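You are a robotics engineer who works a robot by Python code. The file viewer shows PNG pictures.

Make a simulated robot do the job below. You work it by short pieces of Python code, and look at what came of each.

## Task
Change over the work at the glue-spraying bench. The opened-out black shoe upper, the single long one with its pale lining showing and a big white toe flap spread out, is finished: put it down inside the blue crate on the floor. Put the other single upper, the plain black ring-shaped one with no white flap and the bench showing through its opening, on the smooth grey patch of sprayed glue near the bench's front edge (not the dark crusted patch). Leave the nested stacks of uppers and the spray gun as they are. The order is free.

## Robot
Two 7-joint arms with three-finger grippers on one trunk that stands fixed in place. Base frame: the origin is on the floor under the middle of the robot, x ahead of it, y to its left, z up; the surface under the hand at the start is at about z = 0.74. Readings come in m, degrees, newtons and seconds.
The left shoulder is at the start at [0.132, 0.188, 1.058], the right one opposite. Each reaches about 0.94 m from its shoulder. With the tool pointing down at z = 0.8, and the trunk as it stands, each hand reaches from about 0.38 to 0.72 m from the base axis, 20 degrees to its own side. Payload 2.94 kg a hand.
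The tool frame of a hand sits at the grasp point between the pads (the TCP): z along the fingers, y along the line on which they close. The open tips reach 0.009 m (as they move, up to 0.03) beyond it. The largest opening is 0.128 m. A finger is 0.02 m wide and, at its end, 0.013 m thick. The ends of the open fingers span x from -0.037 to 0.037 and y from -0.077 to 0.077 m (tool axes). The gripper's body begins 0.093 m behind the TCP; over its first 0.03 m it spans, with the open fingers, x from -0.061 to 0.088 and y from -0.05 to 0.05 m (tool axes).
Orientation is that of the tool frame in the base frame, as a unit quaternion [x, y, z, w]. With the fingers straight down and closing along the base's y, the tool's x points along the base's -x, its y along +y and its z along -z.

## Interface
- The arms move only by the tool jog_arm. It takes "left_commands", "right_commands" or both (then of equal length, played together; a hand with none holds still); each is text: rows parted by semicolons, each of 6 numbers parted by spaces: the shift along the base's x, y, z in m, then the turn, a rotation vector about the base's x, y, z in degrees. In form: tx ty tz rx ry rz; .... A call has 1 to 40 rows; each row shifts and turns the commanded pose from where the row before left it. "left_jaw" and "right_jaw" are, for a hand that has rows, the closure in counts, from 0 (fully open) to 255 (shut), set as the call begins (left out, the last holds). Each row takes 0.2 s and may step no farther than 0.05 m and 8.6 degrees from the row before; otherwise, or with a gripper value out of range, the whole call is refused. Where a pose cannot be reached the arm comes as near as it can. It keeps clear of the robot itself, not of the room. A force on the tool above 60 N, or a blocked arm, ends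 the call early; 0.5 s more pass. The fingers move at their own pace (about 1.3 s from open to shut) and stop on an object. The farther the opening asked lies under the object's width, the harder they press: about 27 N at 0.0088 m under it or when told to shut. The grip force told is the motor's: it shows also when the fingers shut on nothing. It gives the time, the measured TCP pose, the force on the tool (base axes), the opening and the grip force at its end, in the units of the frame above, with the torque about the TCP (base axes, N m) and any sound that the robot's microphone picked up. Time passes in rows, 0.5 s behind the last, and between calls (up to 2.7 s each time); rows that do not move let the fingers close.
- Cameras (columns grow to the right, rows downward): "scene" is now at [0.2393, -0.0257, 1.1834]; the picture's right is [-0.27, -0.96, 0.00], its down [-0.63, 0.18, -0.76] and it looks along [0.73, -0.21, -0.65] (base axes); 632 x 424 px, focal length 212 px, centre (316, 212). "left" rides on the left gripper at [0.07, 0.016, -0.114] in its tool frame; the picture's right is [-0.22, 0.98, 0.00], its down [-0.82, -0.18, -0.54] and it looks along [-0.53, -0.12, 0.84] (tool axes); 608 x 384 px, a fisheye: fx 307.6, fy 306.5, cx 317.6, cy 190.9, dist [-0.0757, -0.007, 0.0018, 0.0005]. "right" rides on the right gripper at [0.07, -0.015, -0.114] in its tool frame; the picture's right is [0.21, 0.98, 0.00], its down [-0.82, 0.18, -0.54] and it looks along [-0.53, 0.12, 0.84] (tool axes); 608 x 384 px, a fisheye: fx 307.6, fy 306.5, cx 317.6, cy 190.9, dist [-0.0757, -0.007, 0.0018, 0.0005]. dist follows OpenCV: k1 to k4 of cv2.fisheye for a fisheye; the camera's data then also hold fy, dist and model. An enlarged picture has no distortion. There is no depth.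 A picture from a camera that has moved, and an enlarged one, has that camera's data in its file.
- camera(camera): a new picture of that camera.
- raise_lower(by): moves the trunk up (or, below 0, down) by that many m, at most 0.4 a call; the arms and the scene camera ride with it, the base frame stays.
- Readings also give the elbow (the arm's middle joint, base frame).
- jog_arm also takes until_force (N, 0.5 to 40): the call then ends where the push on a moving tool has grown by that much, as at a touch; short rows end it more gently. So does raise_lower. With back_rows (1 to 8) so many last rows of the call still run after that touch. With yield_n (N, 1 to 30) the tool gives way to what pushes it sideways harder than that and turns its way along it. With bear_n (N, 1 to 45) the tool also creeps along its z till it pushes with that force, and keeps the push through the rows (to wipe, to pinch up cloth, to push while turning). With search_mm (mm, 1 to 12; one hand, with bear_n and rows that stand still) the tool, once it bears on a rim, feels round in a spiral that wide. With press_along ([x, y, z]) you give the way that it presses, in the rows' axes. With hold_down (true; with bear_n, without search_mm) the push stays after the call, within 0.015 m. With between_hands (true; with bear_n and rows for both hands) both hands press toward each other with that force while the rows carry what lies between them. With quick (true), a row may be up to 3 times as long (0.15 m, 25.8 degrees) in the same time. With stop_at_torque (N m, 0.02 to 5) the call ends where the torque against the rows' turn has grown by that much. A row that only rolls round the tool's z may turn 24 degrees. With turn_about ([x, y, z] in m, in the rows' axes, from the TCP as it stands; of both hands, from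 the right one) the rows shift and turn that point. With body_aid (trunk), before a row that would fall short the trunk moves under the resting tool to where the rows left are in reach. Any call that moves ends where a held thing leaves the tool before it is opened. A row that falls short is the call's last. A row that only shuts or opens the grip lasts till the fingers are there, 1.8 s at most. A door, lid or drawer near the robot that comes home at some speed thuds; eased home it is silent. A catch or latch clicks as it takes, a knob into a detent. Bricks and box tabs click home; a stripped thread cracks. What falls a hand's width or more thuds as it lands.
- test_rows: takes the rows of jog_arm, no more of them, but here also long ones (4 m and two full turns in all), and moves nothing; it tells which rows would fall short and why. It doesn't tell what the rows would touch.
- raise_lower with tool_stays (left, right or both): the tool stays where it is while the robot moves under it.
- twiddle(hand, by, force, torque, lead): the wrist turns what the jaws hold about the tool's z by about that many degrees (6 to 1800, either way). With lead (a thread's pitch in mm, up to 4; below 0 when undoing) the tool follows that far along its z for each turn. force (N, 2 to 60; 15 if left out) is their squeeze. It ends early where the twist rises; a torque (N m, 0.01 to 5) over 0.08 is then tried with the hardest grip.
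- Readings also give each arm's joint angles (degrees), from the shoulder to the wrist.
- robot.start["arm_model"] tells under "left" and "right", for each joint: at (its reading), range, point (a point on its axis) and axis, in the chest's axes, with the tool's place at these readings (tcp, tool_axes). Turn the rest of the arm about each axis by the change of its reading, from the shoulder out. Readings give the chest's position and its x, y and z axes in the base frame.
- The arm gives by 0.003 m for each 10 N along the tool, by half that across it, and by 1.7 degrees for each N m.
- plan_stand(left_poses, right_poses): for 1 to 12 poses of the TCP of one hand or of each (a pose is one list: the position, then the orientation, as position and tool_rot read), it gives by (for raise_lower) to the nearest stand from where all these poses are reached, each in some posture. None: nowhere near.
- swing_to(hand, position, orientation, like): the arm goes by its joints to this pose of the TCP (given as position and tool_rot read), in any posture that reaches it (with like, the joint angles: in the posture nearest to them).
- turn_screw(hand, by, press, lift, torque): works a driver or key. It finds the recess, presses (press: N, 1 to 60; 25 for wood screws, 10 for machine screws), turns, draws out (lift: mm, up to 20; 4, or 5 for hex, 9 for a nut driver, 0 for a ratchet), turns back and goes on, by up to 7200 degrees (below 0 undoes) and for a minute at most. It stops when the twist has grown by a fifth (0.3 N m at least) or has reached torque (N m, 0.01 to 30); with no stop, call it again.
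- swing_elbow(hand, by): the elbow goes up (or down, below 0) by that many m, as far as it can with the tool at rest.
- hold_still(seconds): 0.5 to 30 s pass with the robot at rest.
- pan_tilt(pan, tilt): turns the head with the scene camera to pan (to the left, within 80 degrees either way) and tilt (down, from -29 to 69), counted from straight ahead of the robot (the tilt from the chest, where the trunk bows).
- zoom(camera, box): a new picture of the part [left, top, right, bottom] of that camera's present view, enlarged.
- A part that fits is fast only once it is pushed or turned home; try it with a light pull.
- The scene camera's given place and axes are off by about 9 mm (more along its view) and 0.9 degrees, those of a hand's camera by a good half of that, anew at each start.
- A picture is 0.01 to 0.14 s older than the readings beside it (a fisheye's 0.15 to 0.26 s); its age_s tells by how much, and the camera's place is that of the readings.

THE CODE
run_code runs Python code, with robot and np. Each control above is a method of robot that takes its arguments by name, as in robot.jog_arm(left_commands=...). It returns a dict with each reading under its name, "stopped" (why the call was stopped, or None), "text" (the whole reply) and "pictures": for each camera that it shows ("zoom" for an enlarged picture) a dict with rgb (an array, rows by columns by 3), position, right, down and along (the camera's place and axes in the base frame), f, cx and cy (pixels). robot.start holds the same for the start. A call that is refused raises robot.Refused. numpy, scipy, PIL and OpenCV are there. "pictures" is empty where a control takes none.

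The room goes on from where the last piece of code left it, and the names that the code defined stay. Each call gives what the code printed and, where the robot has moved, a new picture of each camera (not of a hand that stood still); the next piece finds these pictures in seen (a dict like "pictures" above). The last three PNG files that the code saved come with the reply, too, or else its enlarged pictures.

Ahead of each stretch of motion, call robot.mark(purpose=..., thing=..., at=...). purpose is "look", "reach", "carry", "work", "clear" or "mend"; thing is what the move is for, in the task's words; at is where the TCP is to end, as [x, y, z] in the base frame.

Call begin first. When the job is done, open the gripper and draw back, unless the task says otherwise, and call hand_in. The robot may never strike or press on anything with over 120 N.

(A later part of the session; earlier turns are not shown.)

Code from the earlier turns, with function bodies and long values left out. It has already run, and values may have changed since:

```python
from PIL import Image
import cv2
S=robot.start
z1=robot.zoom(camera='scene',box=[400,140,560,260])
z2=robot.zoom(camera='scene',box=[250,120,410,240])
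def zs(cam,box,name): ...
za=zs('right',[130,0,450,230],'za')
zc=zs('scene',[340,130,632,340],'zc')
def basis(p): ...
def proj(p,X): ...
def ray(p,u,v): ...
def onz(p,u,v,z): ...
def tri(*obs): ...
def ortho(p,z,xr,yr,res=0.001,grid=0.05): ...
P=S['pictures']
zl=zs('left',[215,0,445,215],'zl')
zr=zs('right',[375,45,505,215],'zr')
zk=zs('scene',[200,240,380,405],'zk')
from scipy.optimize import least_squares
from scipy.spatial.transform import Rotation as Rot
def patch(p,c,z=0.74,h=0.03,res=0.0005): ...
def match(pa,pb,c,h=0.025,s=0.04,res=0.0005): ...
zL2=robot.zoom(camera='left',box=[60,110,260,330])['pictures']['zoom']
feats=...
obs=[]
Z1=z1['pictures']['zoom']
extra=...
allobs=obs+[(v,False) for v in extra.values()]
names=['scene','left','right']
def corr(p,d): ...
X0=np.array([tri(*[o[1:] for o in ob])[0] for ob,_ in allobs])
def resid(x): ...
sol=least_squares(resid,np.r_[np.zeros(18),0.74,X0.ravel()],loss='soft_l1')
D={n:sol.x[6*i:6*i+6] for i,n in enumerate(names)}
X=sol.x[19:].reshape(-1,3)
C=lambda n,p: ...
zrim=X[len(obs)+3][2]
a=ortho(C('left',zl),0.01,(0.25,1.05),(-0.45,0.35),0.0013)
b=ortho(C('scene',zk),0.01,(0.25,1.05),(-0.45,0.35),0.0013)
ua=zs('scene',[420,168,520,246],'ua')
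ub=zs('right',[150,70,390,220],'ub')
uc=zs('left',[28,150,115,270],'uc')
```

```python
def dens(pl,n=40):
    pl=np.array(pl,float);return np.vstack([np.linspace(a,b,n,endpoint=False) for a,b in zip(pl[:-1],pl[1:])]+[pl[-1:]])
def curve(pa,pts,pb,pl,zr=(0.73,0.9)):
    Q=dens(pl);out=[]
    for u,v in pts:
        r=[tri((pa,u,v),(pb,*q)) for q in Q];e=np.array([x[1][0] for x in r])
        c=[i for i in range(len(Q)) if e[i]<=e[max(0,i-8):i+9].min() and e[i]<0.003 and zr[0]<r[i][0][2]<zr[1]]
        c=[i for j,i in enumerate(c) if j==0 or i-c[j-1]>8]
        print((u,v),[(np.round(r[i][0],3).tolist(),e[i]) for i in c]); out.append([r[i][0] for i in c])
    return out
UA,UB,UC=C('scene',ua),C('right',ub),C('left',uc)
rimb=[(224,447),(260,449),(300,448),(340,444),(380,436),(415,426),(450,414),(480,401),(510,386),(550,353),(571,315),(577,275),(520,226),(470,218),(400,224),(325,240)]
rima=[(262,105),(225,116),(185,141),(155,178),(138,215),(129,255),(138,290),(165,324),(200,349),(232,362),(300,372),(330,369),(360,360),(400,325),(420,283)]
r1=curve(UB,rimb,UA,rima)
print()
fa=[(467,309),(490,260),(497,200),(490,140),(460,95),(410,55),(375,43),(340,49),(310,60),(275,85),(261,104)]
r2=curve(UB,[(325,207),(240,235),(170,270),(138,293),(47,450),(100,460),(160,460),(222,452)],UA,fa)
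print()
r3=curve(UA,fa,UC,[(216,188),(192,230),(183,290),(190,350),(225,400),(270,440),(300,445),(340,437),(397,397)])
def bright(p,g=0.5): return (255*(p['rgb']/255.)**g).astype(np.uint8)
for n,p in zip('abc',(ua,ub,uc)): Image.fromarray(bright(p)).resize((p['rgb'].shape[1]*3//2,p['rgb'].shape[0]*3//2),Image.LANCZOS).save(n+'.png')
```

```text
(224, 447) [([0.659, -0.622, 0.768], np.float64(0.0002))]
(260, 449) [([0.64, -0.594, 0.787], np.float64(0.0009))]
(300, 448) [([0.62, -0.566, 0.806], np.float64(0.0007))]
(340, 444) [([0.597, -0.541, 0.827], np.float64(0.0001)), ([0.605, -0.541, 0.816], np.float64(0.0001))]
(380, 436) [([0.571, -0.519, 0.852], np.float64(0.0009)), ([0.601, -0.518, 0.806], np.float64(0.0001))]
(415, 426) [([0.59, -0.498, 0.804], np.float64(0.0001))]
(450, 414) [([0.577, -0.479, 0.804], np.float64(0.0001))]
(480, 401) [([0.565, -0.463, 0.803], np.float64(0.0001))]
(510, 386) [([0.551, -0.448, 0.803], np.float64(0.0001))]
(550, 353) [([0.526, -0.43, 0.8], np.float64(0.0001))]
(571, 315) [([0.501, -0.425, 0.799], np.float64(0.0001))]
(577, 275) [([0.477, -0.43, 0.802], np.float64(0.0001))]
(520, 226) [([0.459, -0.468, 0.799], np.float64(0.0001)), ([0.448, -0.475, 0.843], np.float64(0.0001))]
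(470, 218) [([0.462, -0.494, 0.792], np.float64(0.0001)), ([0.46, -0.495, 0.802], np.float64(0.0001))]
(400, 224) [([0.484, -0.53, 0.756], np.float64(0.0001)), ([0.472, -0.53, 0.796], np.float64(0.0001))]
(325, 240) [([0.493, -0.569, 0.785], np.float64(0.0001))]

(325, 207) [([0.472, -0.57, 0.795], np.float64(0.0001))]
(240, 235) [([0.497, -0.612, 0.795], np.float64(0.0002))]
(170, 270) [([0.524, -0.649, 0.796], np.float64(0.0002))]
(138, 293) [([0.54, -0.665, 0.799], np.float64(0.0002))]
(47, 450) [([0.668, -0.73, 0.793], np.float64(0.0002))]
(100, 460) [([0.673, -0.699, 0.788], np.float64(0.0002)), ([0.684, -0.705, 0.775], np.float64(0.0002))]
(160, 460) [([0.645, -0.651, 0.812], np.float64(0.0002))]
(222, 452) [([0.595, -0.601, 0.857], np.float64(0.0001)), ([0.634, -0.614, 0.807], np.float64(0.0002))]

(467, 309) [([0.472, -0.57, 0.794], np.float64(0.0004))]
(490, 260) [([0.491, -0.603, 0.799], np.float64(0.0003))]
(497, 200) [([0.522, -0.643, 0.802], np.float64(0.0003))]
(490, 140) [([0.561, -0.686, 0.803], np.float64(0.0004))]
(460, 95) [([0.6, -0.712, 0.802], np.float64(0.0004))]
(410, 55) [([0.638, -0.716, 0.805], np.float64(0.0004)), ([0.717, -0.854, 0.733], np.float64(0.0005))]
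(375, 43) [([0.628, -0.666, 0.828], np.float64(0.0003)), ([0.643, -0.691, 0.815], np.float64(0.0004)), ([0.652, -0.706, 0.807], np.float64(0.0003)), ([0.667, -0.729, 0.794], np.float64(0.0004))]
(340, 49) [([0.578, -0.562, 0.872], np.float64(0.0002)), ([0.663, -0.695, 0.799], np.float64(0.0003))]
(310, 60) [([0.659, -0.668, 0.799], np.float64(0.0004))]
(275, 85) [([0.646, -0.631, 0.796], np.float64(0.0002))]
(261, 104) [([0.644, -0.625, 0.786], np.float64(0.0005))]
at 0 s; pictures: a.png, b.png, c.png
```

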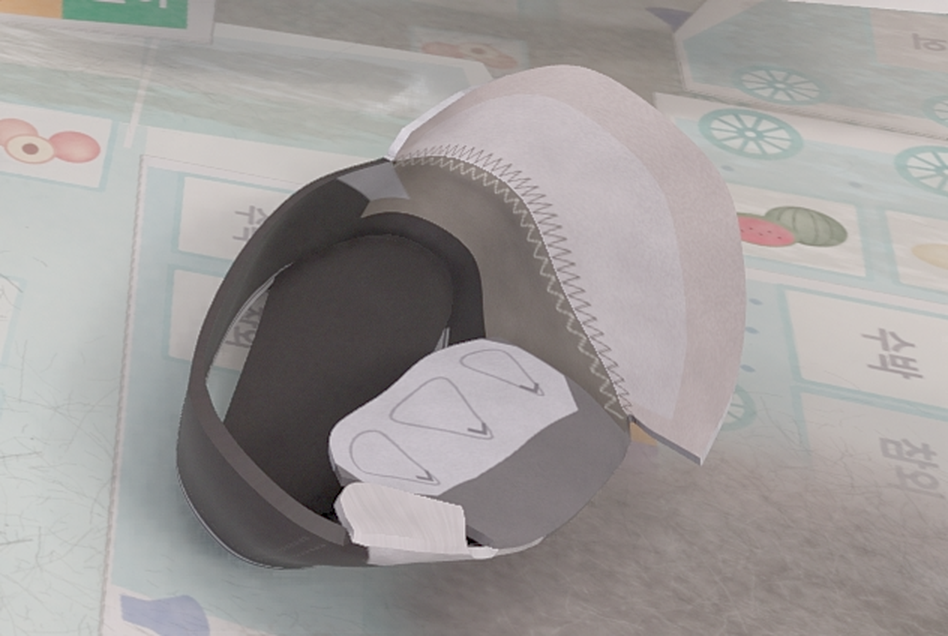

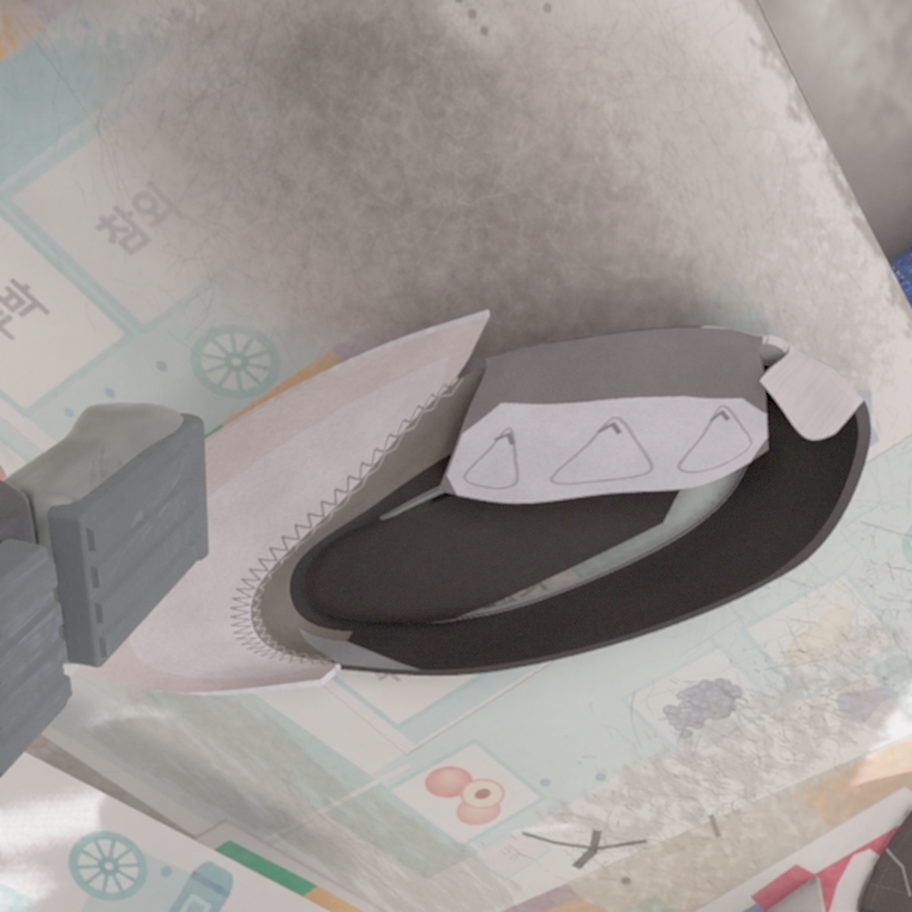

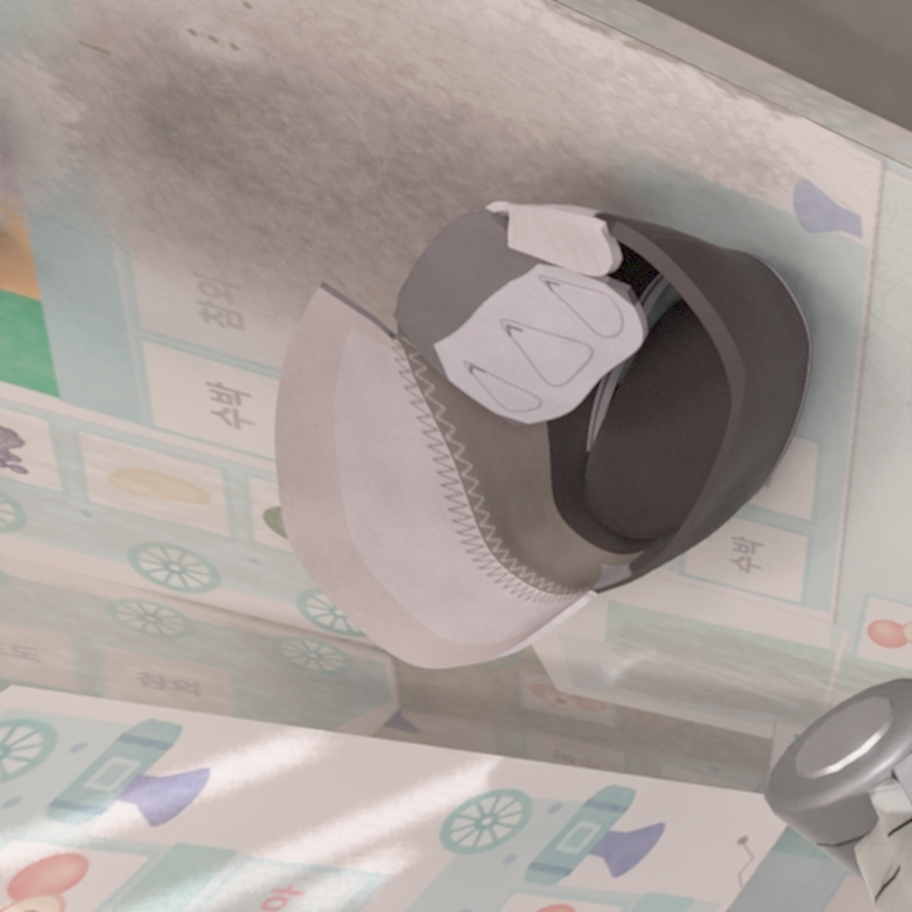

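```python
ZL,ZK,ZR=C('left',zl),C('scene',zk),C('right',zr)
def br(p,g=0.6): q=dict(p);q['rgb']=bright(p,g);return q
for n,z in zip('abc',(0.008,0.175,0.295)):
    Image.fromarray(np.hstack([ortho(br(p),z,(0.3,0.8),(-0.3,0.25),0.001) for p in (ZL,ZK,ZR)])).save(n+'.png')
print('wall base',[np.round(onz(UB,u/1.5,v/1.5,0.745),3).tolist() for u,v in [(450,620),(550,598),(620,565),(690,533),(730,505),(745,480)]])
print('wall base outer',[np.round(onz(UC,u/1.5,v/1.5,0.745),3).tolist() for u,v in [(765,258),(795,295),(810,345),(803,410),(770,475)]])
print('wall base outer a',[np.round(onz(UA,u/1.5,v/1.5,0.745),3).tolist() for u,v in [(178,470),(195,515),(230,550),(275,568)]])
print('lining edge',[np.round(onz(UB,u/1.5,v/1.5,0.795),3).tolist() for u,v in [(447,490),(520,502),(600,497),(700,485),(768,450)]])
print('throat',[np.round(onz(UB,u/1.5,v/1.5,0.748),3).tolist() for u,v in [(292,590),(320,540),(380,500),(320,625)]])
PS=C('scene',P['scene'])
print('blue table',[np.round(onz(PS,u,v,0.74),3).tolist() for u,v in [(155,230),(10,153),(240,178)]])
print('bench edge',[np.round(onz(PS,u,v,0.743),3).tolist() for u,v in [(258,195),(380,237),(500,280),(630,325)]])
```

```text
wall base [[0.635, -0.576, 0.745], [0.613, -0.531, 0.745], [0.588, -0.502, 0.745], [0.565, -0.474, 0.745], [0.548, -0.459, 0.745], [0.535, -0.456, 0.745]]
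wall base outer [[0.513, -0.458, 0.745], [0.531, -0.458, 0.745], [0.556, -0.47, 0.745], [0.587, -0.499, 0.745], [0.619, -0.545, 0.745]]
wall base outer a [[0.554, -0.467, 0.745], [0.535, -0.458, 0.745], [0.518, -0.457, 0.745], [0.507, -0.465, 0.745]]
lining edge [[0.543, -0.577, 0.795], [0.542, -0.548, 0.795], [0.534, -0.518, 0.795], [0.52, -0.481, 0.795], [0.501, -0.46, 0.795]]
throat [[0.633, -0.649, 0.748], [0.603, -0.637, 0.748], [0.577, -0.612, 0.748], [0.649, -0.636, 0.748]]
blue table [[0.784, 0.293, 0.74], [1.587, 1.103, 0.74], [1.002, 0.051, 0.74]]
bench edge [[0.862, -0.005, 0.743], [0.563, -0.302, 0.743], [0.369, -0.489, 0.743], [0.225, -0.631, 0.743]]
at 0 s; pictures: a.png, b.png, c.png
```

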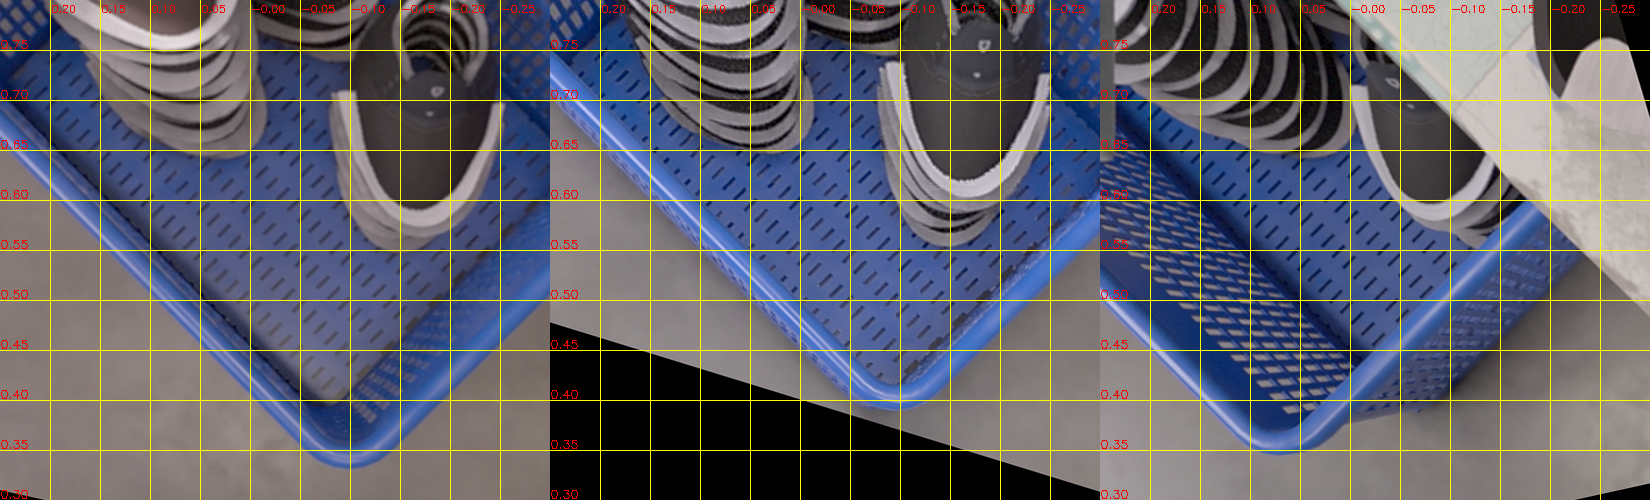

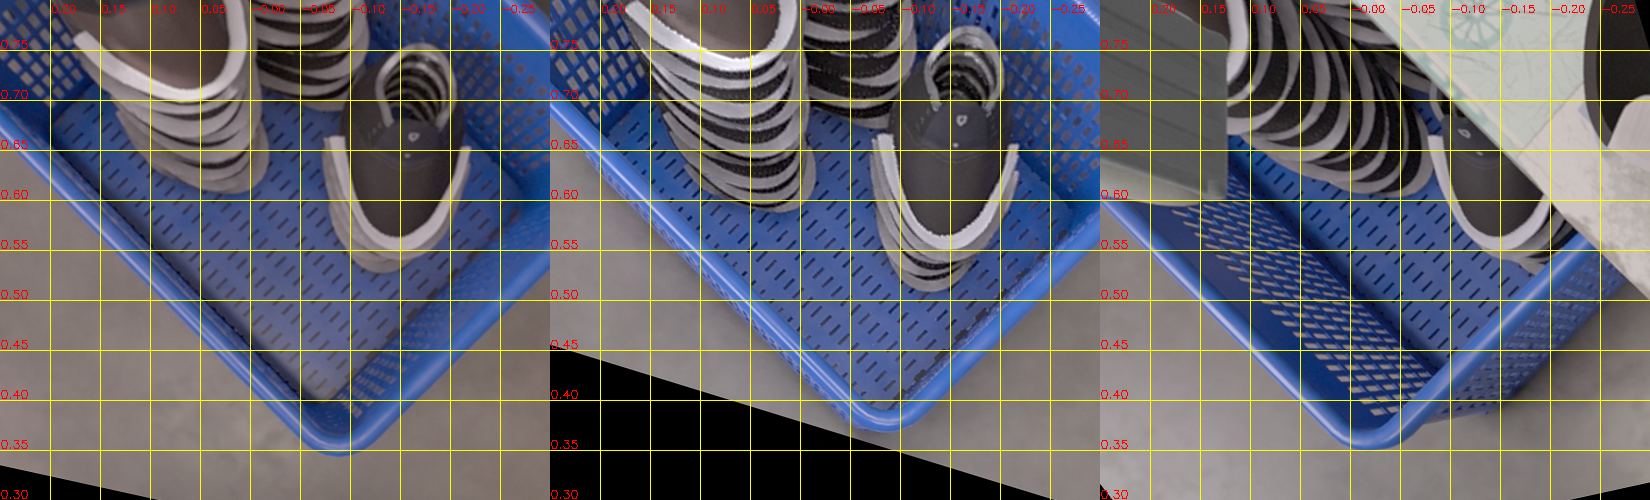

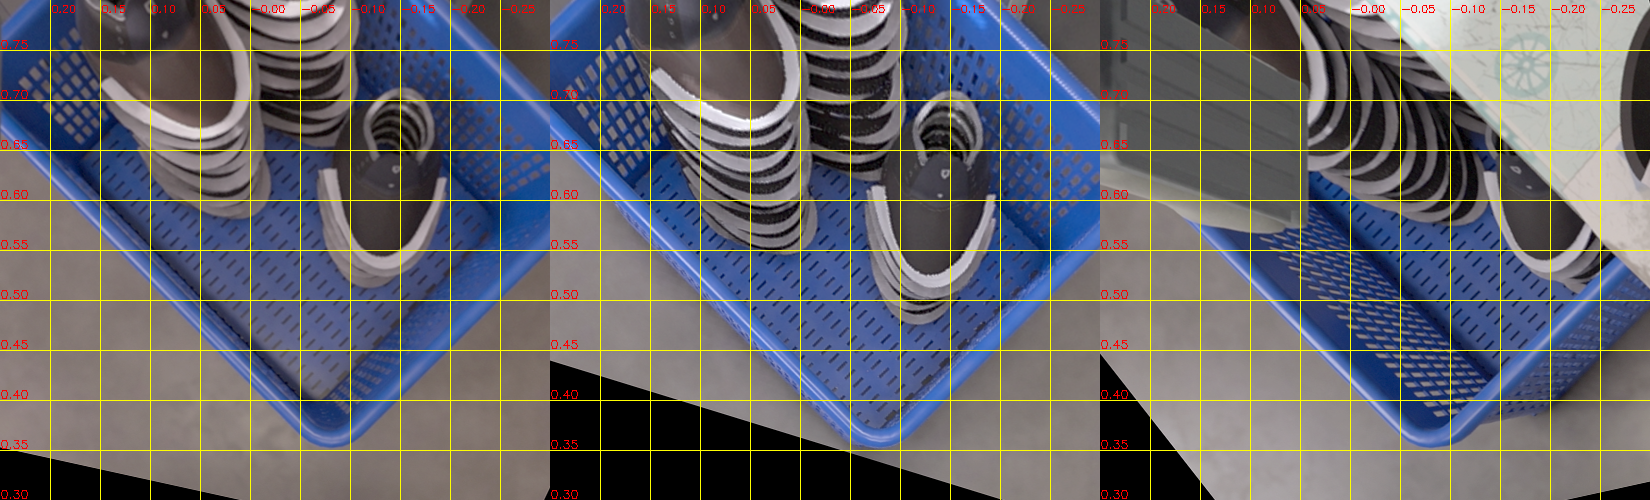

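```python
from scipy.ndimage import distance_transform_edt as edt, map_coordinates
from scipy.optimize import minimize
ZT=0.743
rim=np.array([(0.477,-0.43,.802),(0.50,-0.425,.80),(0.526,-0.43,.80),(0.551,-0.448,.803),(0.577,-0.479,.804),(0.601,-0.518,.805),(0.622,-0.566,.803),(0.644,-0.625,.797),(0.659,-0.668,.80),(0.663,-0.70,.80),(0.65,-0.72,.802),(0.60,-0.712,.802),(0.561,-0.686,.802),(0.522,-0.645,.80),(0.491,-0.603,.798),(0.472,-0.57,.795),(0.472,-0.53,.796),(0.46,-0.495,.80),(0.459,-0.468,.80)])
base=np.array([(0.507,-0.465),(0.518,-0.457),(0.535,-0.458),(0.555,-0.468),(0.572,-0.484),(0.598,-0.513),(0.626,-0.562),(0.645,-0.61),(0.65,-0.635),(0.646,-0.647),(0.635,-0.65),(0.605,-0.638),(0.577,-0.612),(0.55,-0.59),(0.53,-0.57),(0.515,-0.55),(0.50,-0.52),(0.495,-0.495),(0.498,-0.478)])
base=np.c_[base,np.full(len(base),ZT)]
def closed(c,n=2): return dens(np.vstack([c,c[:1]]),n)[:-1]
OBJ=np.vstack([closed(rim),closed(base),closed((rim+base)/2)])
COM=np.array([0.56,-0.565,0.772])
# crate model
O=np.array([0.386,-0.083,0]);az=np.radians(44.7);eu=np.array([np.cos(az),np.sin(az),0]);ev=np.array([np.sin(az),-np.cos(az),0])
def d_crate(X):
    u=(X-O)@eu;v=(X-O)@ev;z=X[...,2];t=0.022*np.clip(z,0,0.295)/0.295
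    d=np.minimum(np.minimum(u,v),(u+v-0.018)*0.707)+t
    w=np.abs(d+0.009)-0.009; h=z-0.297
    return np.where(h>0,np.hypot(np.maximum(w,0),h),d)
g=0.004;gx,gy,gz=np.arange(0.2,1.0,g),np.arange(-0.4,0.4,g),np.arange(0,0.7,g)
def poly(pl):
    m=np.zeros((len(gx),len(gy)),np.uint8);cv2.fillPoly(m,[np.round([[(y-gy[0])/g,(x-gx[0])/g] for x,y in pl]).astype(np.int32)],1);return m>0
small=[(0.548,-0.14),(0.556,-0.118),(0.58,-0.097),(0.61,-0.086),(0.665,-0.074),(0.75,-0.11),(0.78,-0.16),(0.72,-0.21),(0.65,-0.22),(0.59,-0.20),(0.555,-0.17)]
tall=[(0.643,0.03),(0.646,0.07),(0.665,0.11),(0.70,0.15),(0.78,0.2),(0.85,0.15),(0.80,0.04),(0.73,-0.008),(0.68,-0.016),(0.653,0.003)]
tall2=[(0.74,-0.05),(0.745,0.0),(0.8,0.05),(0.95,0.08),(0.95,-0.03),(0.85,-0.11),(0.76,-0.1)]
H=np.zeros((len(gx),len(gy)));H=np.where(poly(small),np.clip(0.185+(gx[:,None]-0.55)*0.9,0,0.28),H);H=np.where(poly(tall),np.clip(0.35+(gx[:,None]-0.64)*0.9,0,0.45),H);H=np.where(poly(tall2),0.45,H)
occ=gz[None,None,:]<H[:,:,None];SD=(edt(~occ)-edt(occ))*g
def d_stack(X): return map_coordinates(SD,((X-[gx[0],gy[0],0])/g).T,order=1,mode='nearest')
def boxp(x,y,z,s=0.015):
    a=[np.linspace(*r,max(2,int(abs(r[1]-r[0])/s)+1)) for r in (x,y,z)];G=np.stack(np.meshgrid(*a,indexing='ij'),-1);m=np.ones(G.shape[:3],bool);m[1:-1,1:-1,1:-1]=False;return G[m]
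def grip_pts(o):
    h=o/2
    return np.vstack([boxp((-.037,.037),(h,h+.013),(0,.029)),boxp((-.037,.037),(h,h+.026),(-.06,0)),boxp((-.037,.037),(h,.048),(-.093,-.06)),
      boxp((-.01,.01),(-h-.013,-h),(0,.029)),boxp((-.012,.012),(-h-.026,-h),(-.06,0)),boxp((-.012,.012),(-.048,-h),(-.093,-.06)),
      boxp((-.061,.088),(-.05,.05),(-.17,-.093),.02),boxp((-.045,.045),(-.045,.045),(-.27,-.17),.03)])
GP=grip_pts(0.03)
def grasp_pose(w,azb,tilt):
    b=np.array([np.cos(np.radians(azb)),np.sin(np.radians(azb)),0]);z=np.array([0,0,-1.]);x=np.cross(b,z)
    R=Rot.from_rotvec(-b*np.radians(tilt)).as_matrix()@np.c_[x,b,z]
    return np.array(w),R
p,R=grasp_pose([0.585,-0.493,0.79],33,30);print(np.round(R,2))
a0=np.array([np.cos(np.radians(-61)),np.sin(np.radians(-61)),0]);b0=np.cross([0,0,1],a0)
def objR(yaw,pitch,roll): return (Rot.from_rotvec([0,0,np.radians(yaw+61)])*Rot.from_rotvec(b0*np.radians(pitch))*Rot.from_rotvec(a0*np.radians(roll))).as_matrix()
def evalp(x,tilt,w=[0.585,-0.493,0.79],azb=33):
    Ro=objR(*x[2:5]);Y=(OBJ-COM)@Ro.T;c=np.array([x[0],x[1],0.008-Y[:,2].min()]);Y=Y+c
    p,R=grasp_pose(w,azb,tilt);p2=Ro@(p-COM)+c;R2=Ro@R;G=GP@R2.T+p2
    return dict(c=c,Ro=Ro,oc=d_crate(Y).min(),os=d_stack(Y).min(),gc=d_crate(G).min(),gs=d_stack(G).min(),top=Y[:,2].max(),p=p2,R=R2,Y=Y,G=G)
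import time;t0=time.time();rng=np.random.default_rng(0);res=[]
sc=np.array([.01,.01,5,5,5,5])
for yaw in (20,45,0,-135,-160,-110):
  for pit in (45,-45):
    def f(y):
        x=y*sc;e=evalp(x,x[5])
        return e['c'][2]+0.3*e['top']+20*(max(0,0.003-e['oc'])+max(0,0.012-e['os'])+max(0,0.015-e['gc'])+max(0,0.02-e['gs']))+0.01*max(0,x[5]-35)+0.01*max(0,-15-x[5])
    best=None
    for k in range(3):
        r=minimize(f,np.array([0.52,-0.02,yaw,pit,0,30 if pit>0 else -10])/sc+rng.normal(size=6),method='Nelder-Mead',options=dict(maxfev=700,adaptive=True))
        if best is None or r.fun<best.fun:best=r
    x=best.x*sc;e=evalp(x,x[5]);res.append(x)
    print(np.round(x,3).tolist(),round(best.fun,3),{k:np.round(e[k],3).tolist() for k in ('c','oc','os','gc','gs','top','p')},np.round(e['R'][:,2],2))
print(time.time()-t0)
```

```text
[[-0.47  0.84  0.27]
 [ 0.73  0.54 -0.42]
 [-0.5  -0.   -0.87]]
[0.471, -0.076, -33.119, 72.056, 3.986, 54.033] 0.46 {'c': [0.471, -0.076, 0.169], 'oc': 0.003, 'os': 0.013, 'gc': 0.015, 'gs': 0.059, 'top': 0.329, 'p': [0.505, -0.032, 0.224]} [-0.2   0.25 -0.95]
[0.632, -0.042, 33.332, -41.626, 0.478, -13.344] 1.539 {'c': [0.632, -0.042, 0.106], 'oc': 0.069, 'os': -0.056, 'gc': 0.015, 'gs': 0.026, 'top': 0.247, 'p': [0.559, -0.022, 0.086]} [ 0.4   0.25 -0.88]
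[0.543, -0.017, 54.055, 59.672, 6.982, 34.833] 0.948 {'c': [0.543, -0.017, 0.147], 'oc': 0.01, 'os': 0.012, 'gc': -0.021, 'gs': 0.02, 'top': 0.299, 'p': [0.497, 0.012, 0.204]} [-0.35 -0.25 -0.9 ]
[0.627, -0.013, 45.007, -59.524, 0.611, -27.594] 1.229 {'c': [0.627, -0.013, 0.129], 'oc': 0.068, 'os': -0.032, 'gc': 0.018, 'gs': 0.031, 'top': 0.299, 'p': [0.558, -0.002, 0.095]} [ 0.39  0.36 -0.85]
[0.563, 0.0, 0.084, 75.476, 1.549, 79.088] 1.184 {'c': [0.563, 0.0, 0.174], 'oc': 0.014, 'os': 0.012, 'gc': -0.008, 'gs': 0.02, 'top': 0.335, 'p': [0.569, 0.056, 0.228]} [ 0.06  0.07 -1.  ]
[0.608, -0.044, 13.813, 7.708, 11.946, -0.393] 1.438 {'c': [0.608, -0.044, 0.047], 'oc': 0.044, 'os': -0.045, 'gc': 0.015, 'gs': 0.009, 'top': 0.101, 'p': [0.551, -0.004, 0.083]} [-0.18  0.17 -0.97]
[0.512, -0.022, -92.331, 59.334, 4.413, 47.527] 0.506 {'c': [0.512, -0.022, 0.147], 'oc': -0.004, 'os': 0.012, 'gc': 0.016, 'gs': 0.02, 'top': 0.298, 'p': [0.567, -0.018, 0.202]} [ 0.11  0.2  -0.97]
[0.531, -0.016, -113.859, 12.036, 8.627, -4.86] 1.296 {'c': [0.531, -0.016, 0.056], 'oc': -0.029, 'os': 0.012, 'gc': 0.017, 'gs': -0.008, 'top': 0.117, 'p': [0.598, 0.003, 0.092]} [ 0.25  0.21 -0.95]
[0.514, -0.019, -97.82, 56.453, -4.006, 45.243] 0.493 {'c': [0.514, -0.019, 0.141], 'oc': -0.005, 'os': 0.015, 'gc': 0.018, 'gs': 0.02, 'top': 0.29, 'p': [0.574, -0.01, 0.191]} [ 0.03  0.19 -0.98]
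[0.5, -0.041, -147.16, -27.602, 0.524, -16.101] 1.407 {'c': [0.5, -0.041, 0.087], 'oc': -0.017, 'os': 0.012, 'gc': 0.078, 'gs': -0.023, 'top': 0.196, 'p': [0.576, -0.059, 0.08]} [-0.17 -0.1  -0.98]
[0.515, -0.025, -98.707, 52.636, -2.372, 46.223] 0.482 {'c': [0.515, -0.025, 0.132], 'oc': -0.003, 'os': 0.012, 'gc': 0.015, 'gs': 0.018, 'top': 0.277, 'p': [0.574, -0.015, 0.182]} [ 0.04  0.11 -0.99]
[0.534, -0.027, -117.794, -49.014, -2.295, -3.159] 2.287 {'c': [0.534, -0.027, 0.114], 'oc': -0.017, 'os': 0.012, 'gc': 0.015, 'gs': -0.065, 'top': 0.269, 'p': [0.606, -0.013, 0.086]} [-0.37 -0.61 -0.7 ]
11.007202625274658
at 0 s; pictures: none, as the robot has not moved
```

```python
def evalo(x):
    Ro=objR(*x[2:5]);Y=(OBJ-COM)@Ro.T;c=np.array([x[0],x[1],0.008-Y[:,2].min()]);Y=Y+c
    return dict(c=c,Ro=Ro,oc=d_crate(Y).min(),os=d_stack(Y).min(),top=Y[:,2].max(),Y=Y)
sc5=sc[:5];out=[];t0=time.time()
def f(y):
    e=evalo(y*sc5);return e['c'][2]+5*(max(0,0.002-e['oc'])+max(0,0.006-e['os']))
for k in range(120):
    x0=np.array([0.52,-0.0,rng.uniform(-180,180),rng.uniform(-60,60),rng.uniform(-110,110)])/sc5
    for j in range(2):
        r=minimize(f,x0,method='Nelder-Mead',options=dict(maxfev=500,adaptive=True,initial_simplex=np.vstack([x0,x0+np.eye(5)*2])));x0=r.x
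    out.append((r.fun,r.x*sc5))
out.sort(key=lambda t:t[0]);shown=[]
for fv,x in out:
    e=evalo(x)
    if any(Rot.from_matrix(e['Ro']@s.T).magnitude()<0.35 for s in shown):continue
    shown.append(e['Ro']);print(round(fv,3),np.round(x,3).tolist(),{k:np.round(e[k],3).tolist() for k in ('c','oc','os','top')})
print(time.time()-t0)
for z in (0.1,0.15,0.2,0.25,0.45):
    print(z,robot.plan_stand(right_poses=[[0.52,-0.02,z,0,1,0,0]])['text'])
```

```text
0.053 [0.538, -0.019, 53.933, -0.213, -16.574] {'c': [0.538, -0.019, 0.053], 'oc': 0.002, 'os': 0.006, 'top': 0.1}
0.063 [0.543, -0.015, -115.054, 3.111, -28.013] {'c': [0.543, -0.015, 0.063], 'oc': 0.002, 'os': 0.006, 'top': 0.123}
0.064 [0.533, -0.038, 60.784, 7.567, 61.066] {'c': [0.533, -0.038, 0.064], 'oc': 0.002, 'os': 0.006, 'top': 0.137}
0.067 [0.543, 0.011, 49.0, -0.745, -89.885] {'c': [0.543, 0.011, 0.067], 'oc': 0.005, 'os': 0.009, 'top': 0.146}
0.067 [0.558, 0.001, -118.629, -0.745, -89.885] {'c': [0.558, 0.001, 0.067], 'oc': 0.005, 'os': 0.011, 'top': 0.146}
0.068 [0.534, -0.034, 62.432, -16.39, 54.677] {'c': [0.534, -0.034, 0.068], 'oc': 0.002, 'os': 0.006, 'top': 0.151}
0.07 [0.522, -0.032, 52.488, 16.248, -4.678] {'c': [0.522, -0.032, 0.07], 'oc': 0.002, 'os': 0.006, 'top': 0.144}
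0.071 [0.548, -0.026, -122.697, -18.945, 56.598] {'c': [0.548, -0.026, 0.071], 'oc': 0.002, 'os': 0.006, 'top': 0.16}
0.073 [0.533, -0.022, 59.801, -4.229, 147.082] {'c': [0.533, -0.022, 0.073], 'oc': 0.002, 'os': 0.006, 'top': 0.132}
0.079 [0.543, 0.01, -131.771, 7.724, 77.535] {'c': [0.543, 0.01, 0.079], 'oc': 0.002, 'os': 0.006, 'top': 0.149}
0.081 [0.533, -0.035, 220.405, -26.21, 52.223] {'c': [0.533, -0.035, 0.081], 'oc': 0.002, 'os': 0.006, 'top': 0.188}
0.083 [0.55, -0.042, 189.086, -20.4, -77.222] {'c': [0.55, -0.042, 0.083], 'oc': 0.002, 'os': 0.006, 'top': 0.18}
0.084 [0.506, -0.049, 41.151, 33.525, 31.338] {'c': [0.506, -0.049, 0.084], 'oc': 0.002, 'os': 0.006, 'top': 0.194}
0.084 [0.509, -0.045, 42.245, 28.223, 4.851] {'c': [0.509, -0.045, 0.084], 'oc': 0.002, 'os': 0.006, 'top': 0.185}
0.086 [0.547, -0.05, 6.479, 7.1, 89.882] {'c': [0.547, -0.05, 0.086], 'oc': 0.002, 'os': 0.006, 'top': 0.151}
0.088 [0.553, -0.019, -118.793, 27.192, -5.01] {'c': [0.553, -0.019, 0.088], 'oc': 0.002, 'os': 0.006, 'top': 0.188}
0.09 [0.55, -0.046, 9.041, -13.339, 81.428] {'c': [0.55, -0.046, 0.09], 'oc': 0.003, 'os': 0.006, 'top': 0.161}
0.09 [0.522, 0.008, 47.188, -20.198, 79.131] {'c': [0.522, 0.008, 0.09], 'oc': 0.002, 'os': 0.006, 'top': 0.177}
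0.094 [0.529, -0.047, 10.344, 23.678, 74.265] {'c': [0.529, -0.047, 0.094], 'oc': 0.002, 'os': 0.006, 'top': 0.188}
0.095 [0.516, -0.059, -153.528, -34.357, 9.336] {'c': [0.516, -0.059, 0.095], 'oc': 0.002, 'os': 0.006, 'top': 0.221}
0.099 [0.529, -0.033, 31.941, -39.622, 41.861] {'c': [0.529, -0.033, 0.099], 'oc': 0.002, 'os': 0.006, 'top': 0.234}
0.1 [0.549, -0.033, 212.061, 38.616, 38.762] {'c': [0.549, -0.033, 0.1], 'oc': 0.002, 'os': 0.006, 'top': 0.219}
0.102 [0.536, -0.028, 58.921, 38.03, -1.965] {'c': [0.536, -0.028, 0.102], 'oc': 0.002, 'os': 0.006, 'top': 0.223}
0.102 [0.542, -0.013, 53.612, -34.442, -41.27] {'c': [0.542, -0.013, 0.102], 'oc': 0.002, 'os': 0.031, 'top': 0.224}
0.105 [0.55, -0.038, -153.676, 41.83, 0.211] {'c': [0.55, -0.038, 0.105], 'oc': 0.002, 'os': 0.006, 'top': 0.233}
0.106 [0.535, -0.05, 24.849, -38.512, -36.103] {'c': [0.535, -0.05, 0.106], 'oc': 0.002, 'os': 0.006, 'top': 0.235}
0.108 [0.555, 0.011, -116.104, 36.428, -21.595] {'c': [0.555, 0.011, 0.108], 'oc': 0.003, 'os': 0.006, 'top': 0.226}
0.108 [0.546, -0.021, 226.559, 42.709, -3.305] {'c': [0.546, -0.021, 0.108], 'oc': 0.002, 'os': 0.01, 'top': 0.237}
0.108 [0.532, -0.061, 21.187, -40.763, -58.552] {'c': [0.532, -0.061, 0.108], 'oc': 0.002, 'os': 0.006, 'top': 0.24}
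0.114 [0.543, -0.038, -169.415, 33.34, -74.457] {'c': [0.543, -0.038, 0.114], 'oc': 0.002, 'os': 0.006, 'top': 0.227}
0.118 [0.522, -0.027, 185.801, -53.993, -2.242] {'c': [0.522, -0.027, 0.118], 'oc': 0.006, 'os': 0.011, 'top': 0.281}
0.13 [0.573, -0.058, 8.393, 1.079, -88.898] {'c': [0.573, -0.058, 0.068], 'oc': 0.002, 'os': -0.006, 'top': 0.149}
0.131 [0.553, 0.007, 141.837, -59.117, 22.324] {'c': [0.553, 0.007, 0.131], 'oc': 0.002, 'os': 0.006, 'top': 0.3}
0.131 [0.579, -0.038, -12.749, 42.974, -66.889] {'c': [0.579, -0.038, 0.131], 'oc': 0.002, 'os': 0.006, 'top': 0.258}
0.133 [0.535, -0.037, 214.486, 49.014, 64.44] {'c': [0.535, -0.037, 0.133], 'oc': 0.009, 'os': 0.024, 'top': 0.264}
0.141 [0.557, -0.012, 72.054, 56.138, 23.227] {'c': [0.557, -0.012, 0.141], 'oc': 0.002, 'os': 0.006, 'top': 0.286}
0.143 [0.543, -0.047, -77.087, -65.959, 29.38] {'c': [0.543, -0.047, 0.143], 'oc': 0.002, 'os': 0.006, 'top': 0.318}
0.145 [0.525, -0.05, 241.765, 58.219, 17.65] {'c': [0.525, -0.05, 0.145], 'oc': 0.002, 'os': 0.006, 'top': 0.293}
0.149 [0.568, -0.061, 5.626, 12.851, -71.492] {'c': [0.568, -0.061, 0.083], 'oc': 0.002, 'os': -0.007, 'top': 0.172}
0.149 [0.515, -0.083, 181.746, 60.153, 24.845] {'c': [0.515, -0.083, 0.149], 'oc': 0.002, 'os': 0.006, 'top': 0.299}
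0.155 [0.584, -0.053, 186.186, -19.422, 89.528] {'c': [0.584, -0.053, 0.095], 'oc': 0.002, 'os': -0.006, 'top': 0.176}
0.161 [0.585, -0.055, -1.37, -28.586, -45.254] {'c': [0.585, -0.055, 0.095], 'oc': 0.002, 'os': -0.007, 'top': 0.207}
0.165 [0.592, 0.009, -100.758, 66.896, 57.685] {'c': [0.592, 0.009, 0.165], 'oc': 0.005, 'os': 0.006, 'top': 0.316}
0.168 [0.563, -0.058, 6.558, -34.57, -86.777] {'c': [0.563, -0.058, 0.112], 'oc': 0.002, 'os': -0.005, 'top': 0.228}
0.222 [0.537, -0.051, 14.736, 10.981, 8.481] {'c': [0.537, -0.051, 0.054], 'oc': 0.002, 'os': -0.028, 'top': 0.112}
16.399552583694458
0.1 by: -0.2
0.15 by: -0.2
0.2 by: -0.2
0.25 by: -0.2
0.45 by: -0.1
at 0 s; pictures: scene
```

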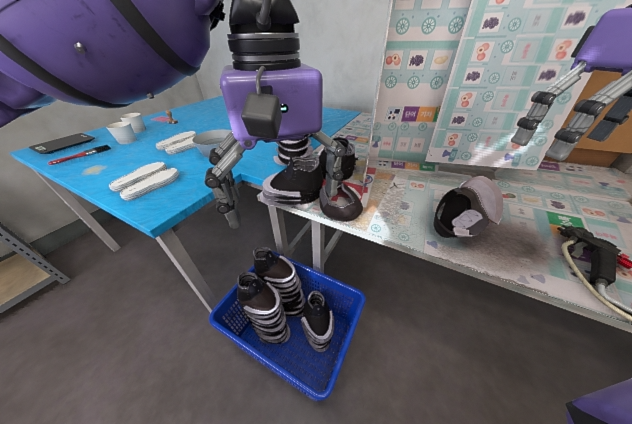

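```python
wl=np.array([(0.526,-0.433),(0.551,-0.451),(0.577,-0.480),(0.601,-0.518),(0.622,-0.566),(0.644,-0.625)])
sl=np.r_[0,np.cumsum(np.linalg.norm(np.diff(wl,axis=0),axis=1))]
cx_,cy_=np.polyfit(sl,wl[:,0],3),np.polyfit(sl,wl[:,1],3)
def wallpt(s):
    t=np.array([np.polyval(np.polyder(cx_),s),np.polyval(np.polyder(cy_),s)])
    return [np.polyval(cx_,s),np.polyval(cy_,s),0.795],np.degrees(np.arctan2(t[1],t[0]))+90
sc7=np.array([.01,.01,5,5,5,5,.015])
def ev7(x): w,azb=wallpt(np.clip(x[6],0.03,0.14));return evalp(x,x[5],w,azb)
def f(y):
    x=y*sc7;e=ev7(x)
    m=min(e['oc']+0.006,e['os'],e['gc']-0.002,e['gs']-0.004)
    return -m+0.1*e['c'][2]+0.002*max(0,x[5]-30)+0.002*max(0,-15-x[5])+0.2*abs(x[6]-np.clip(x[6],0.03,0.14))+0.002*max(0,abs(x[3])-45)
out=[];t0=time.time()
for k in range(24):
    x0=np.array([0.53,-0.03,[48,-122][k%2]+rng.normal()*8,rng.uniform(-30,40),rng.uniform(-10,35),rng.uniform(-10,30),rng.uniform(.04,.13)])/sc7
    for j in range(3):
        r=minimize(f,x0,method='Nelder-Mead',options=dict(maxfev=700,adaptive=True,initial_simplex=np.vstack([x0,x0+np.eye(7)*1.5])));x0=r.x
    out.append((r.fun,r.x*sc7))
out.sort(key=lambda t:t[0])
for fv,x in out:
    e=ev7(x);print(round(fv,4),np.round(x,3).tolist(),{k:np.round(e[k],3).tolist() for k in ('c','oc','os','gc','gs','top','p')},np.round(e['R'][:,2],2))
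print(time.time()-t0)
```

```text
0.0009 [0.519, -0.036, 45.47, 41.785, 42.321, 28.718, 0.033] {'c': [0.519, -0.036, 0.109], 'oc': 0.004, 'os': 0.01, 'gc': 0.012, 'gs': 0.014, 'top': 0.233, 'p': [0.475, -0.052, 0.214]} [-0.52  0.48 -0.71]
0.0018 [0.521, -0.031, -105.873, 41.281, -9.966, 23.338, 0.032] {'c': [0.521, -0.031, 0.109], 'oc': 0.003, 'os': 0.009, 'gc': 0.011, 'gs': 0.013, 'top': 0.236, 'p': [0.589, 0.02, 0.188]} [ 0.06  0.33 -0.94]
0.0029 [0.518, -0.037, 48.663, 31.006, 35.436, 18.629, 0.032] {'c': [0.518, -0.037, 0.081], 'oc': -0.001, 'os': 0.005, 'gc': 0.007, 'gs': 0.009, 'top': 0.188, 'p': [0.457, -0.068, 0.174]} [-0.55  0.34 -0.77]
0.0038 [0.507, -0.051, 51.183, 31.605, 36.472, -4.418, 0.03] {'c': [0.507, -0.051, 0.083], 'oc': -0.001, 'os': 0.005, 'gc': 0.007, 'gs': 0.009, 'top': 0.191, 'p': [0.447, -0.086, 0.178]} [-0.75 -0.02 -0.66]
0.004 [0.516, -0.042, 51.1, 24.735, 33.939, 4.195, 0.03] {'c': [0.516, -0.042, 0.066], 'oc': -0.003, 'os': 0.003, 'gc': 0.005, 'gs': 0.007, 'top': 0.161, 'p': [0.447, -0.084, 0.151]} [-0.62  0.15 -0.77]
0.0041 [0.516, -0.042, 51.402, 24.868, 34.714, -2.541, 0.03] {'c': [0.516, -0.042, 0.067], 'oc': -0.003, 'os': 0.003, 'gc': 0.005, 'gs': 0.007, 'top': 0.163, 'p': [0.449, -0.085, 0.152]} [-0.68  0.05 -0.74]
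0.005 [0.549, -0.026, -135.658, 38.717, 26.246, 17.114, 0.044] {'c': [0.549, -0.026, 0.098], 'oc': -0.001, 'os': 0.005, 'gc': 0.007, 'gs': 0.009, 'top': 0.218, 'p': [0.605, -0.021, 0.189]} [ 0.55 -0.15 -0.82]
0.0056 [0.541, -0.021, 62.849, 39.599, 9.862, 29.998, 0.03] {'c': [0.541, -0.021, 0.099], 'oc': -0.002, 'os': 0.004, 'gc': 0.006, 'gs': 0.049, 'top': 0.222, 'p': [0.476, -0.056, 0.189]} [-0.35 -0.   -0.94]
0.0059 [0.549, -0.025, -130.896, 37.22, 27.338, -3.954, 0.054] {'c': [0.549, -0.025, 0.094], 'oc': -0.003, 'os': 0.006, 'gc': 0.005, 'gs': 0.007, 'top': 0.211, 'p': [0.602, -0.021, 0.179]} [ 0.73  0.16 -0.67]
0.0072 [0.523, -0.033, 53.268, 15.868, 32.452, 3.18, 0.043] {'c': [0.523, -0.033, 0.053], 'oc': -0.008, 'os': -0.002, 'gc': 0.0, 'gs': 0.002, 'top': 0.132, 'p': [0.453, -0.075, 0.123]} [-0.55  0.19 -0.82]
0.0076 [0.505, -0.056, 56.215, 28.736, 36.023, 20.904, 0.105] {'c': [0.505, -0.056, 0.077], 'oc': -0.005, 'os': 0.0, 'gc': 0.002, 'gs': 0.004, 'top': 0.18, 'p': [0.476, -0.038, 0.138]} [-0.49  0.26 -0.83]
0.0089 [0.552, -0.024, -125.049, -3.673, 24.215, -14.909, 0.114] {'c': [0.552, -0.024, 0.051], 'oc': -0.01, 'os': -0.004, 'gc': -0.002, 'gs': 0.001, 'top': 0.104, 'p': [0.602, -0.029, 0.095]} [ 0.44 -0.07 -0.89]
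0.009 [0.549, -0.026, -124.934, -6.736, 24.887, -15.0, 0.115] {'c': [0.549, -0.026, 0.055], 'oc': -0.01, 'os': -0.004, 'gc': -0.001, 'gs': 0.0, 'top': 0.112, 'p': [0.6, -0.029, 0.098]} [ 0.43 -0.11 -0.9 ]
0.0091 [0.552, -0.024, -124.928, -2.95, 24.317, -14.998, 0.11] {'c': [0.552, -0.024, 0.051], 'oc': -0.01, 'os': -0.004, 'gc': -0.002, 'gs': 0.0, 'top': 0.104, 'p': [0.604, -0.026, 0.094]} [ 0.45 -0.05 -0.89]
0.0092 [0.553, -0.023, -124.372, -0.952, 22.977, -14.468, 0.113] {'c': [0.553, -0.023, 0.048], 'oc': -0.01, 'os': -0.004, 'gc': 0.005, 'gs': -0.0, 'top': 0.101, 'p': [0.603, -0.029, 0.091]} [ 0.45 -0.02 -0.89]
0.0095 [0.529, -0.035, 47.543, -32.87, 36.571, -14.772, 0.14] {'c': [0.529, -0.035, 0.091], 'oc': -0.006, 'os': -0.0, 'gc': 0.002, 'gs': 0.004, 'top': 0.214, 'p': [0.488, -0.032, 0.137]} [-0.3   0.55 -0.78]
0.0095 [0.534, -0.025, 59.217, -11.254, 29.605, -12.046, 0.075] {'c': [0.534, -0.025, 0.062], 'oc': -0.009, 'os': -0.003, 'gc': -0.001, 'gs': 0.001, 'top': 0.131, 'p': [0.466, -0.065, 0.097]} [-0.42  0.21 -0.89]
0.0099 [0.534, -0.025, 59.377, -9.081, 29.382, -5.73, 0.08] {'c': [0.534, -0.025, 0.059], 'oc': -0.01, 'os': -0.004, 'gc': -0.002, 'gs': -0.0, 'top': 0.122, 'p': [0.469, -0.059, 0.097]} [-0.39  0.28 -0.88]
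0.0112 [0.536, -0.024, 59.734, -13.091, 29.382, 3.857, 0.107] {'c': [0.536, -0.024, 0.065], 'oc': -0.008, 'os': -0.005, 'gc': -0.003, 'gs': -0.001, 'top': 0.138, 'p': [0.482, -0.039, 0.105]} [-0.29  0.47 -0.83]
0.0124 [0.55, -0.017, -129.026, 5.259, 24.739, 4.507, 0.129] {'c': [0.55, -0.017, 0.045], 'oc': -0.014, 'os': -0.008, 'gc': -0.006, 'gs': -0.004, 'top': 0.104, 'p': [0.585, -0.042, 0.091]} [ 0.32 -0.26 -0.91]
0.0131 [0.546, -0.019, -132.043, -0.745, 23.903, -0.311, 0.134] {'c': [0.546, -0.019, 0.048], 'oc': -0.014, 'os': -0.008, 'gc': -0.006, 'gs': -0.004, 'top': 0.102, 'p': [0.58, -0.046, 0.092]} [ 0.3  -0.28 -0.91]
0.0141 [0.547, -0.026, -118.151, 3.26, 22.256, -2.874, 0.096] {'c': [0.547, -0.026, 0.045], 'oc': -0.016, 'os': -0.01, 'gc': -0.008, 'gs': -0.006, 'top': 0.1, 'p': [0.605, -0.014, 0.091]} [ 0.38 -0.09 -0.92]
0.016 [0.544, -0.025, -115.98, 8.474, 22.097, 3.589, 0.104] {'c': [0.544, -0.025, 0.046], 'oc': -0.017, 'os': -0.009, 'gc': -0.006, 'gs': -0.001, 'top': 0.108, 'p': [0.596, -0.022, 0.093]} [ 0.37 -0.1  -0.92]
0.0182 [0.538, -0.036, -109.98, 5.338, 11.387, -14.439, 0.04] {'c': [0.538, -0.036, 0.043], 'oc': -0.02, 'os': -0.014, 'gc': -0.005, 'gs': -0.01, 'top': 0.093, 'p': [0.611, 0.034, 0.085]} [ 0.23  0.27 -0.94]
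25.380390405654907
at 0 s; pictures: none, as the robot has not moved
```

```python
def over(p,sets,name=None,s=1,g=0.7):
    im=np.ascontiguousarray(cv2.resize(bright(p,g),None,fx=s,fy=s,interpolation=cv2.INTER_CUBIC))
    for X,col in sets:
        X=np.atleast_2d(X);ok=((X-np.array(p['position']))@np.array(p['along']))>0.01
        for u,v in proj(p,X[ok]):
            if abs(u)<5000 and abs(v)<5000: cv2.circle(im,(int(u*s),int(v*s)),1,col,-1)
    if name:Image.fromarray(im).save(name+'.png')
    return im
gz_=robot.zoom(camera='scene',box=[130,0,430,235])['pictures']['zoom']
Rl=Rot.from_quat(S['left_tool_rot']).as_matrix();pl=np.array(S['left_position'])
def edges(x,y,z,n=25):
    c=np.array([[a,b,d] for a in x for b in y for d in z]);return np.vstack([np.linspace(c[i],c[j],n) for i in range(8) for j in range(i) if (c[i]!=c[j]).sum()==1])
over(C('scene',gz_),[(edges((-.061,.088),(-.05,.05),(-.123,-.093))@Rl.T+pl,(255,255,0)),(edges((-.05,.05),(-.05,.05),(-.16,-.093))@Rl.T+pl,(0,255,0)),(edges((-.037,.037),(-.077,.077),(0.008,0.009))@Rl.T+pl,(255,0,0))],'a',1.5)
ra=robot.zoom(camera='scene',box=[295,160,400,232])['pictures']['zoom']
rb=robot.zoom(camera='left',box=[175,200,290,315])['pictures']['zoom']
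over(ra,[],'b',1.5,.55);over(rb,[],'c',1.5,.55);
```

```text
at 0 s; pictures: a.png, b.png, c.png
```

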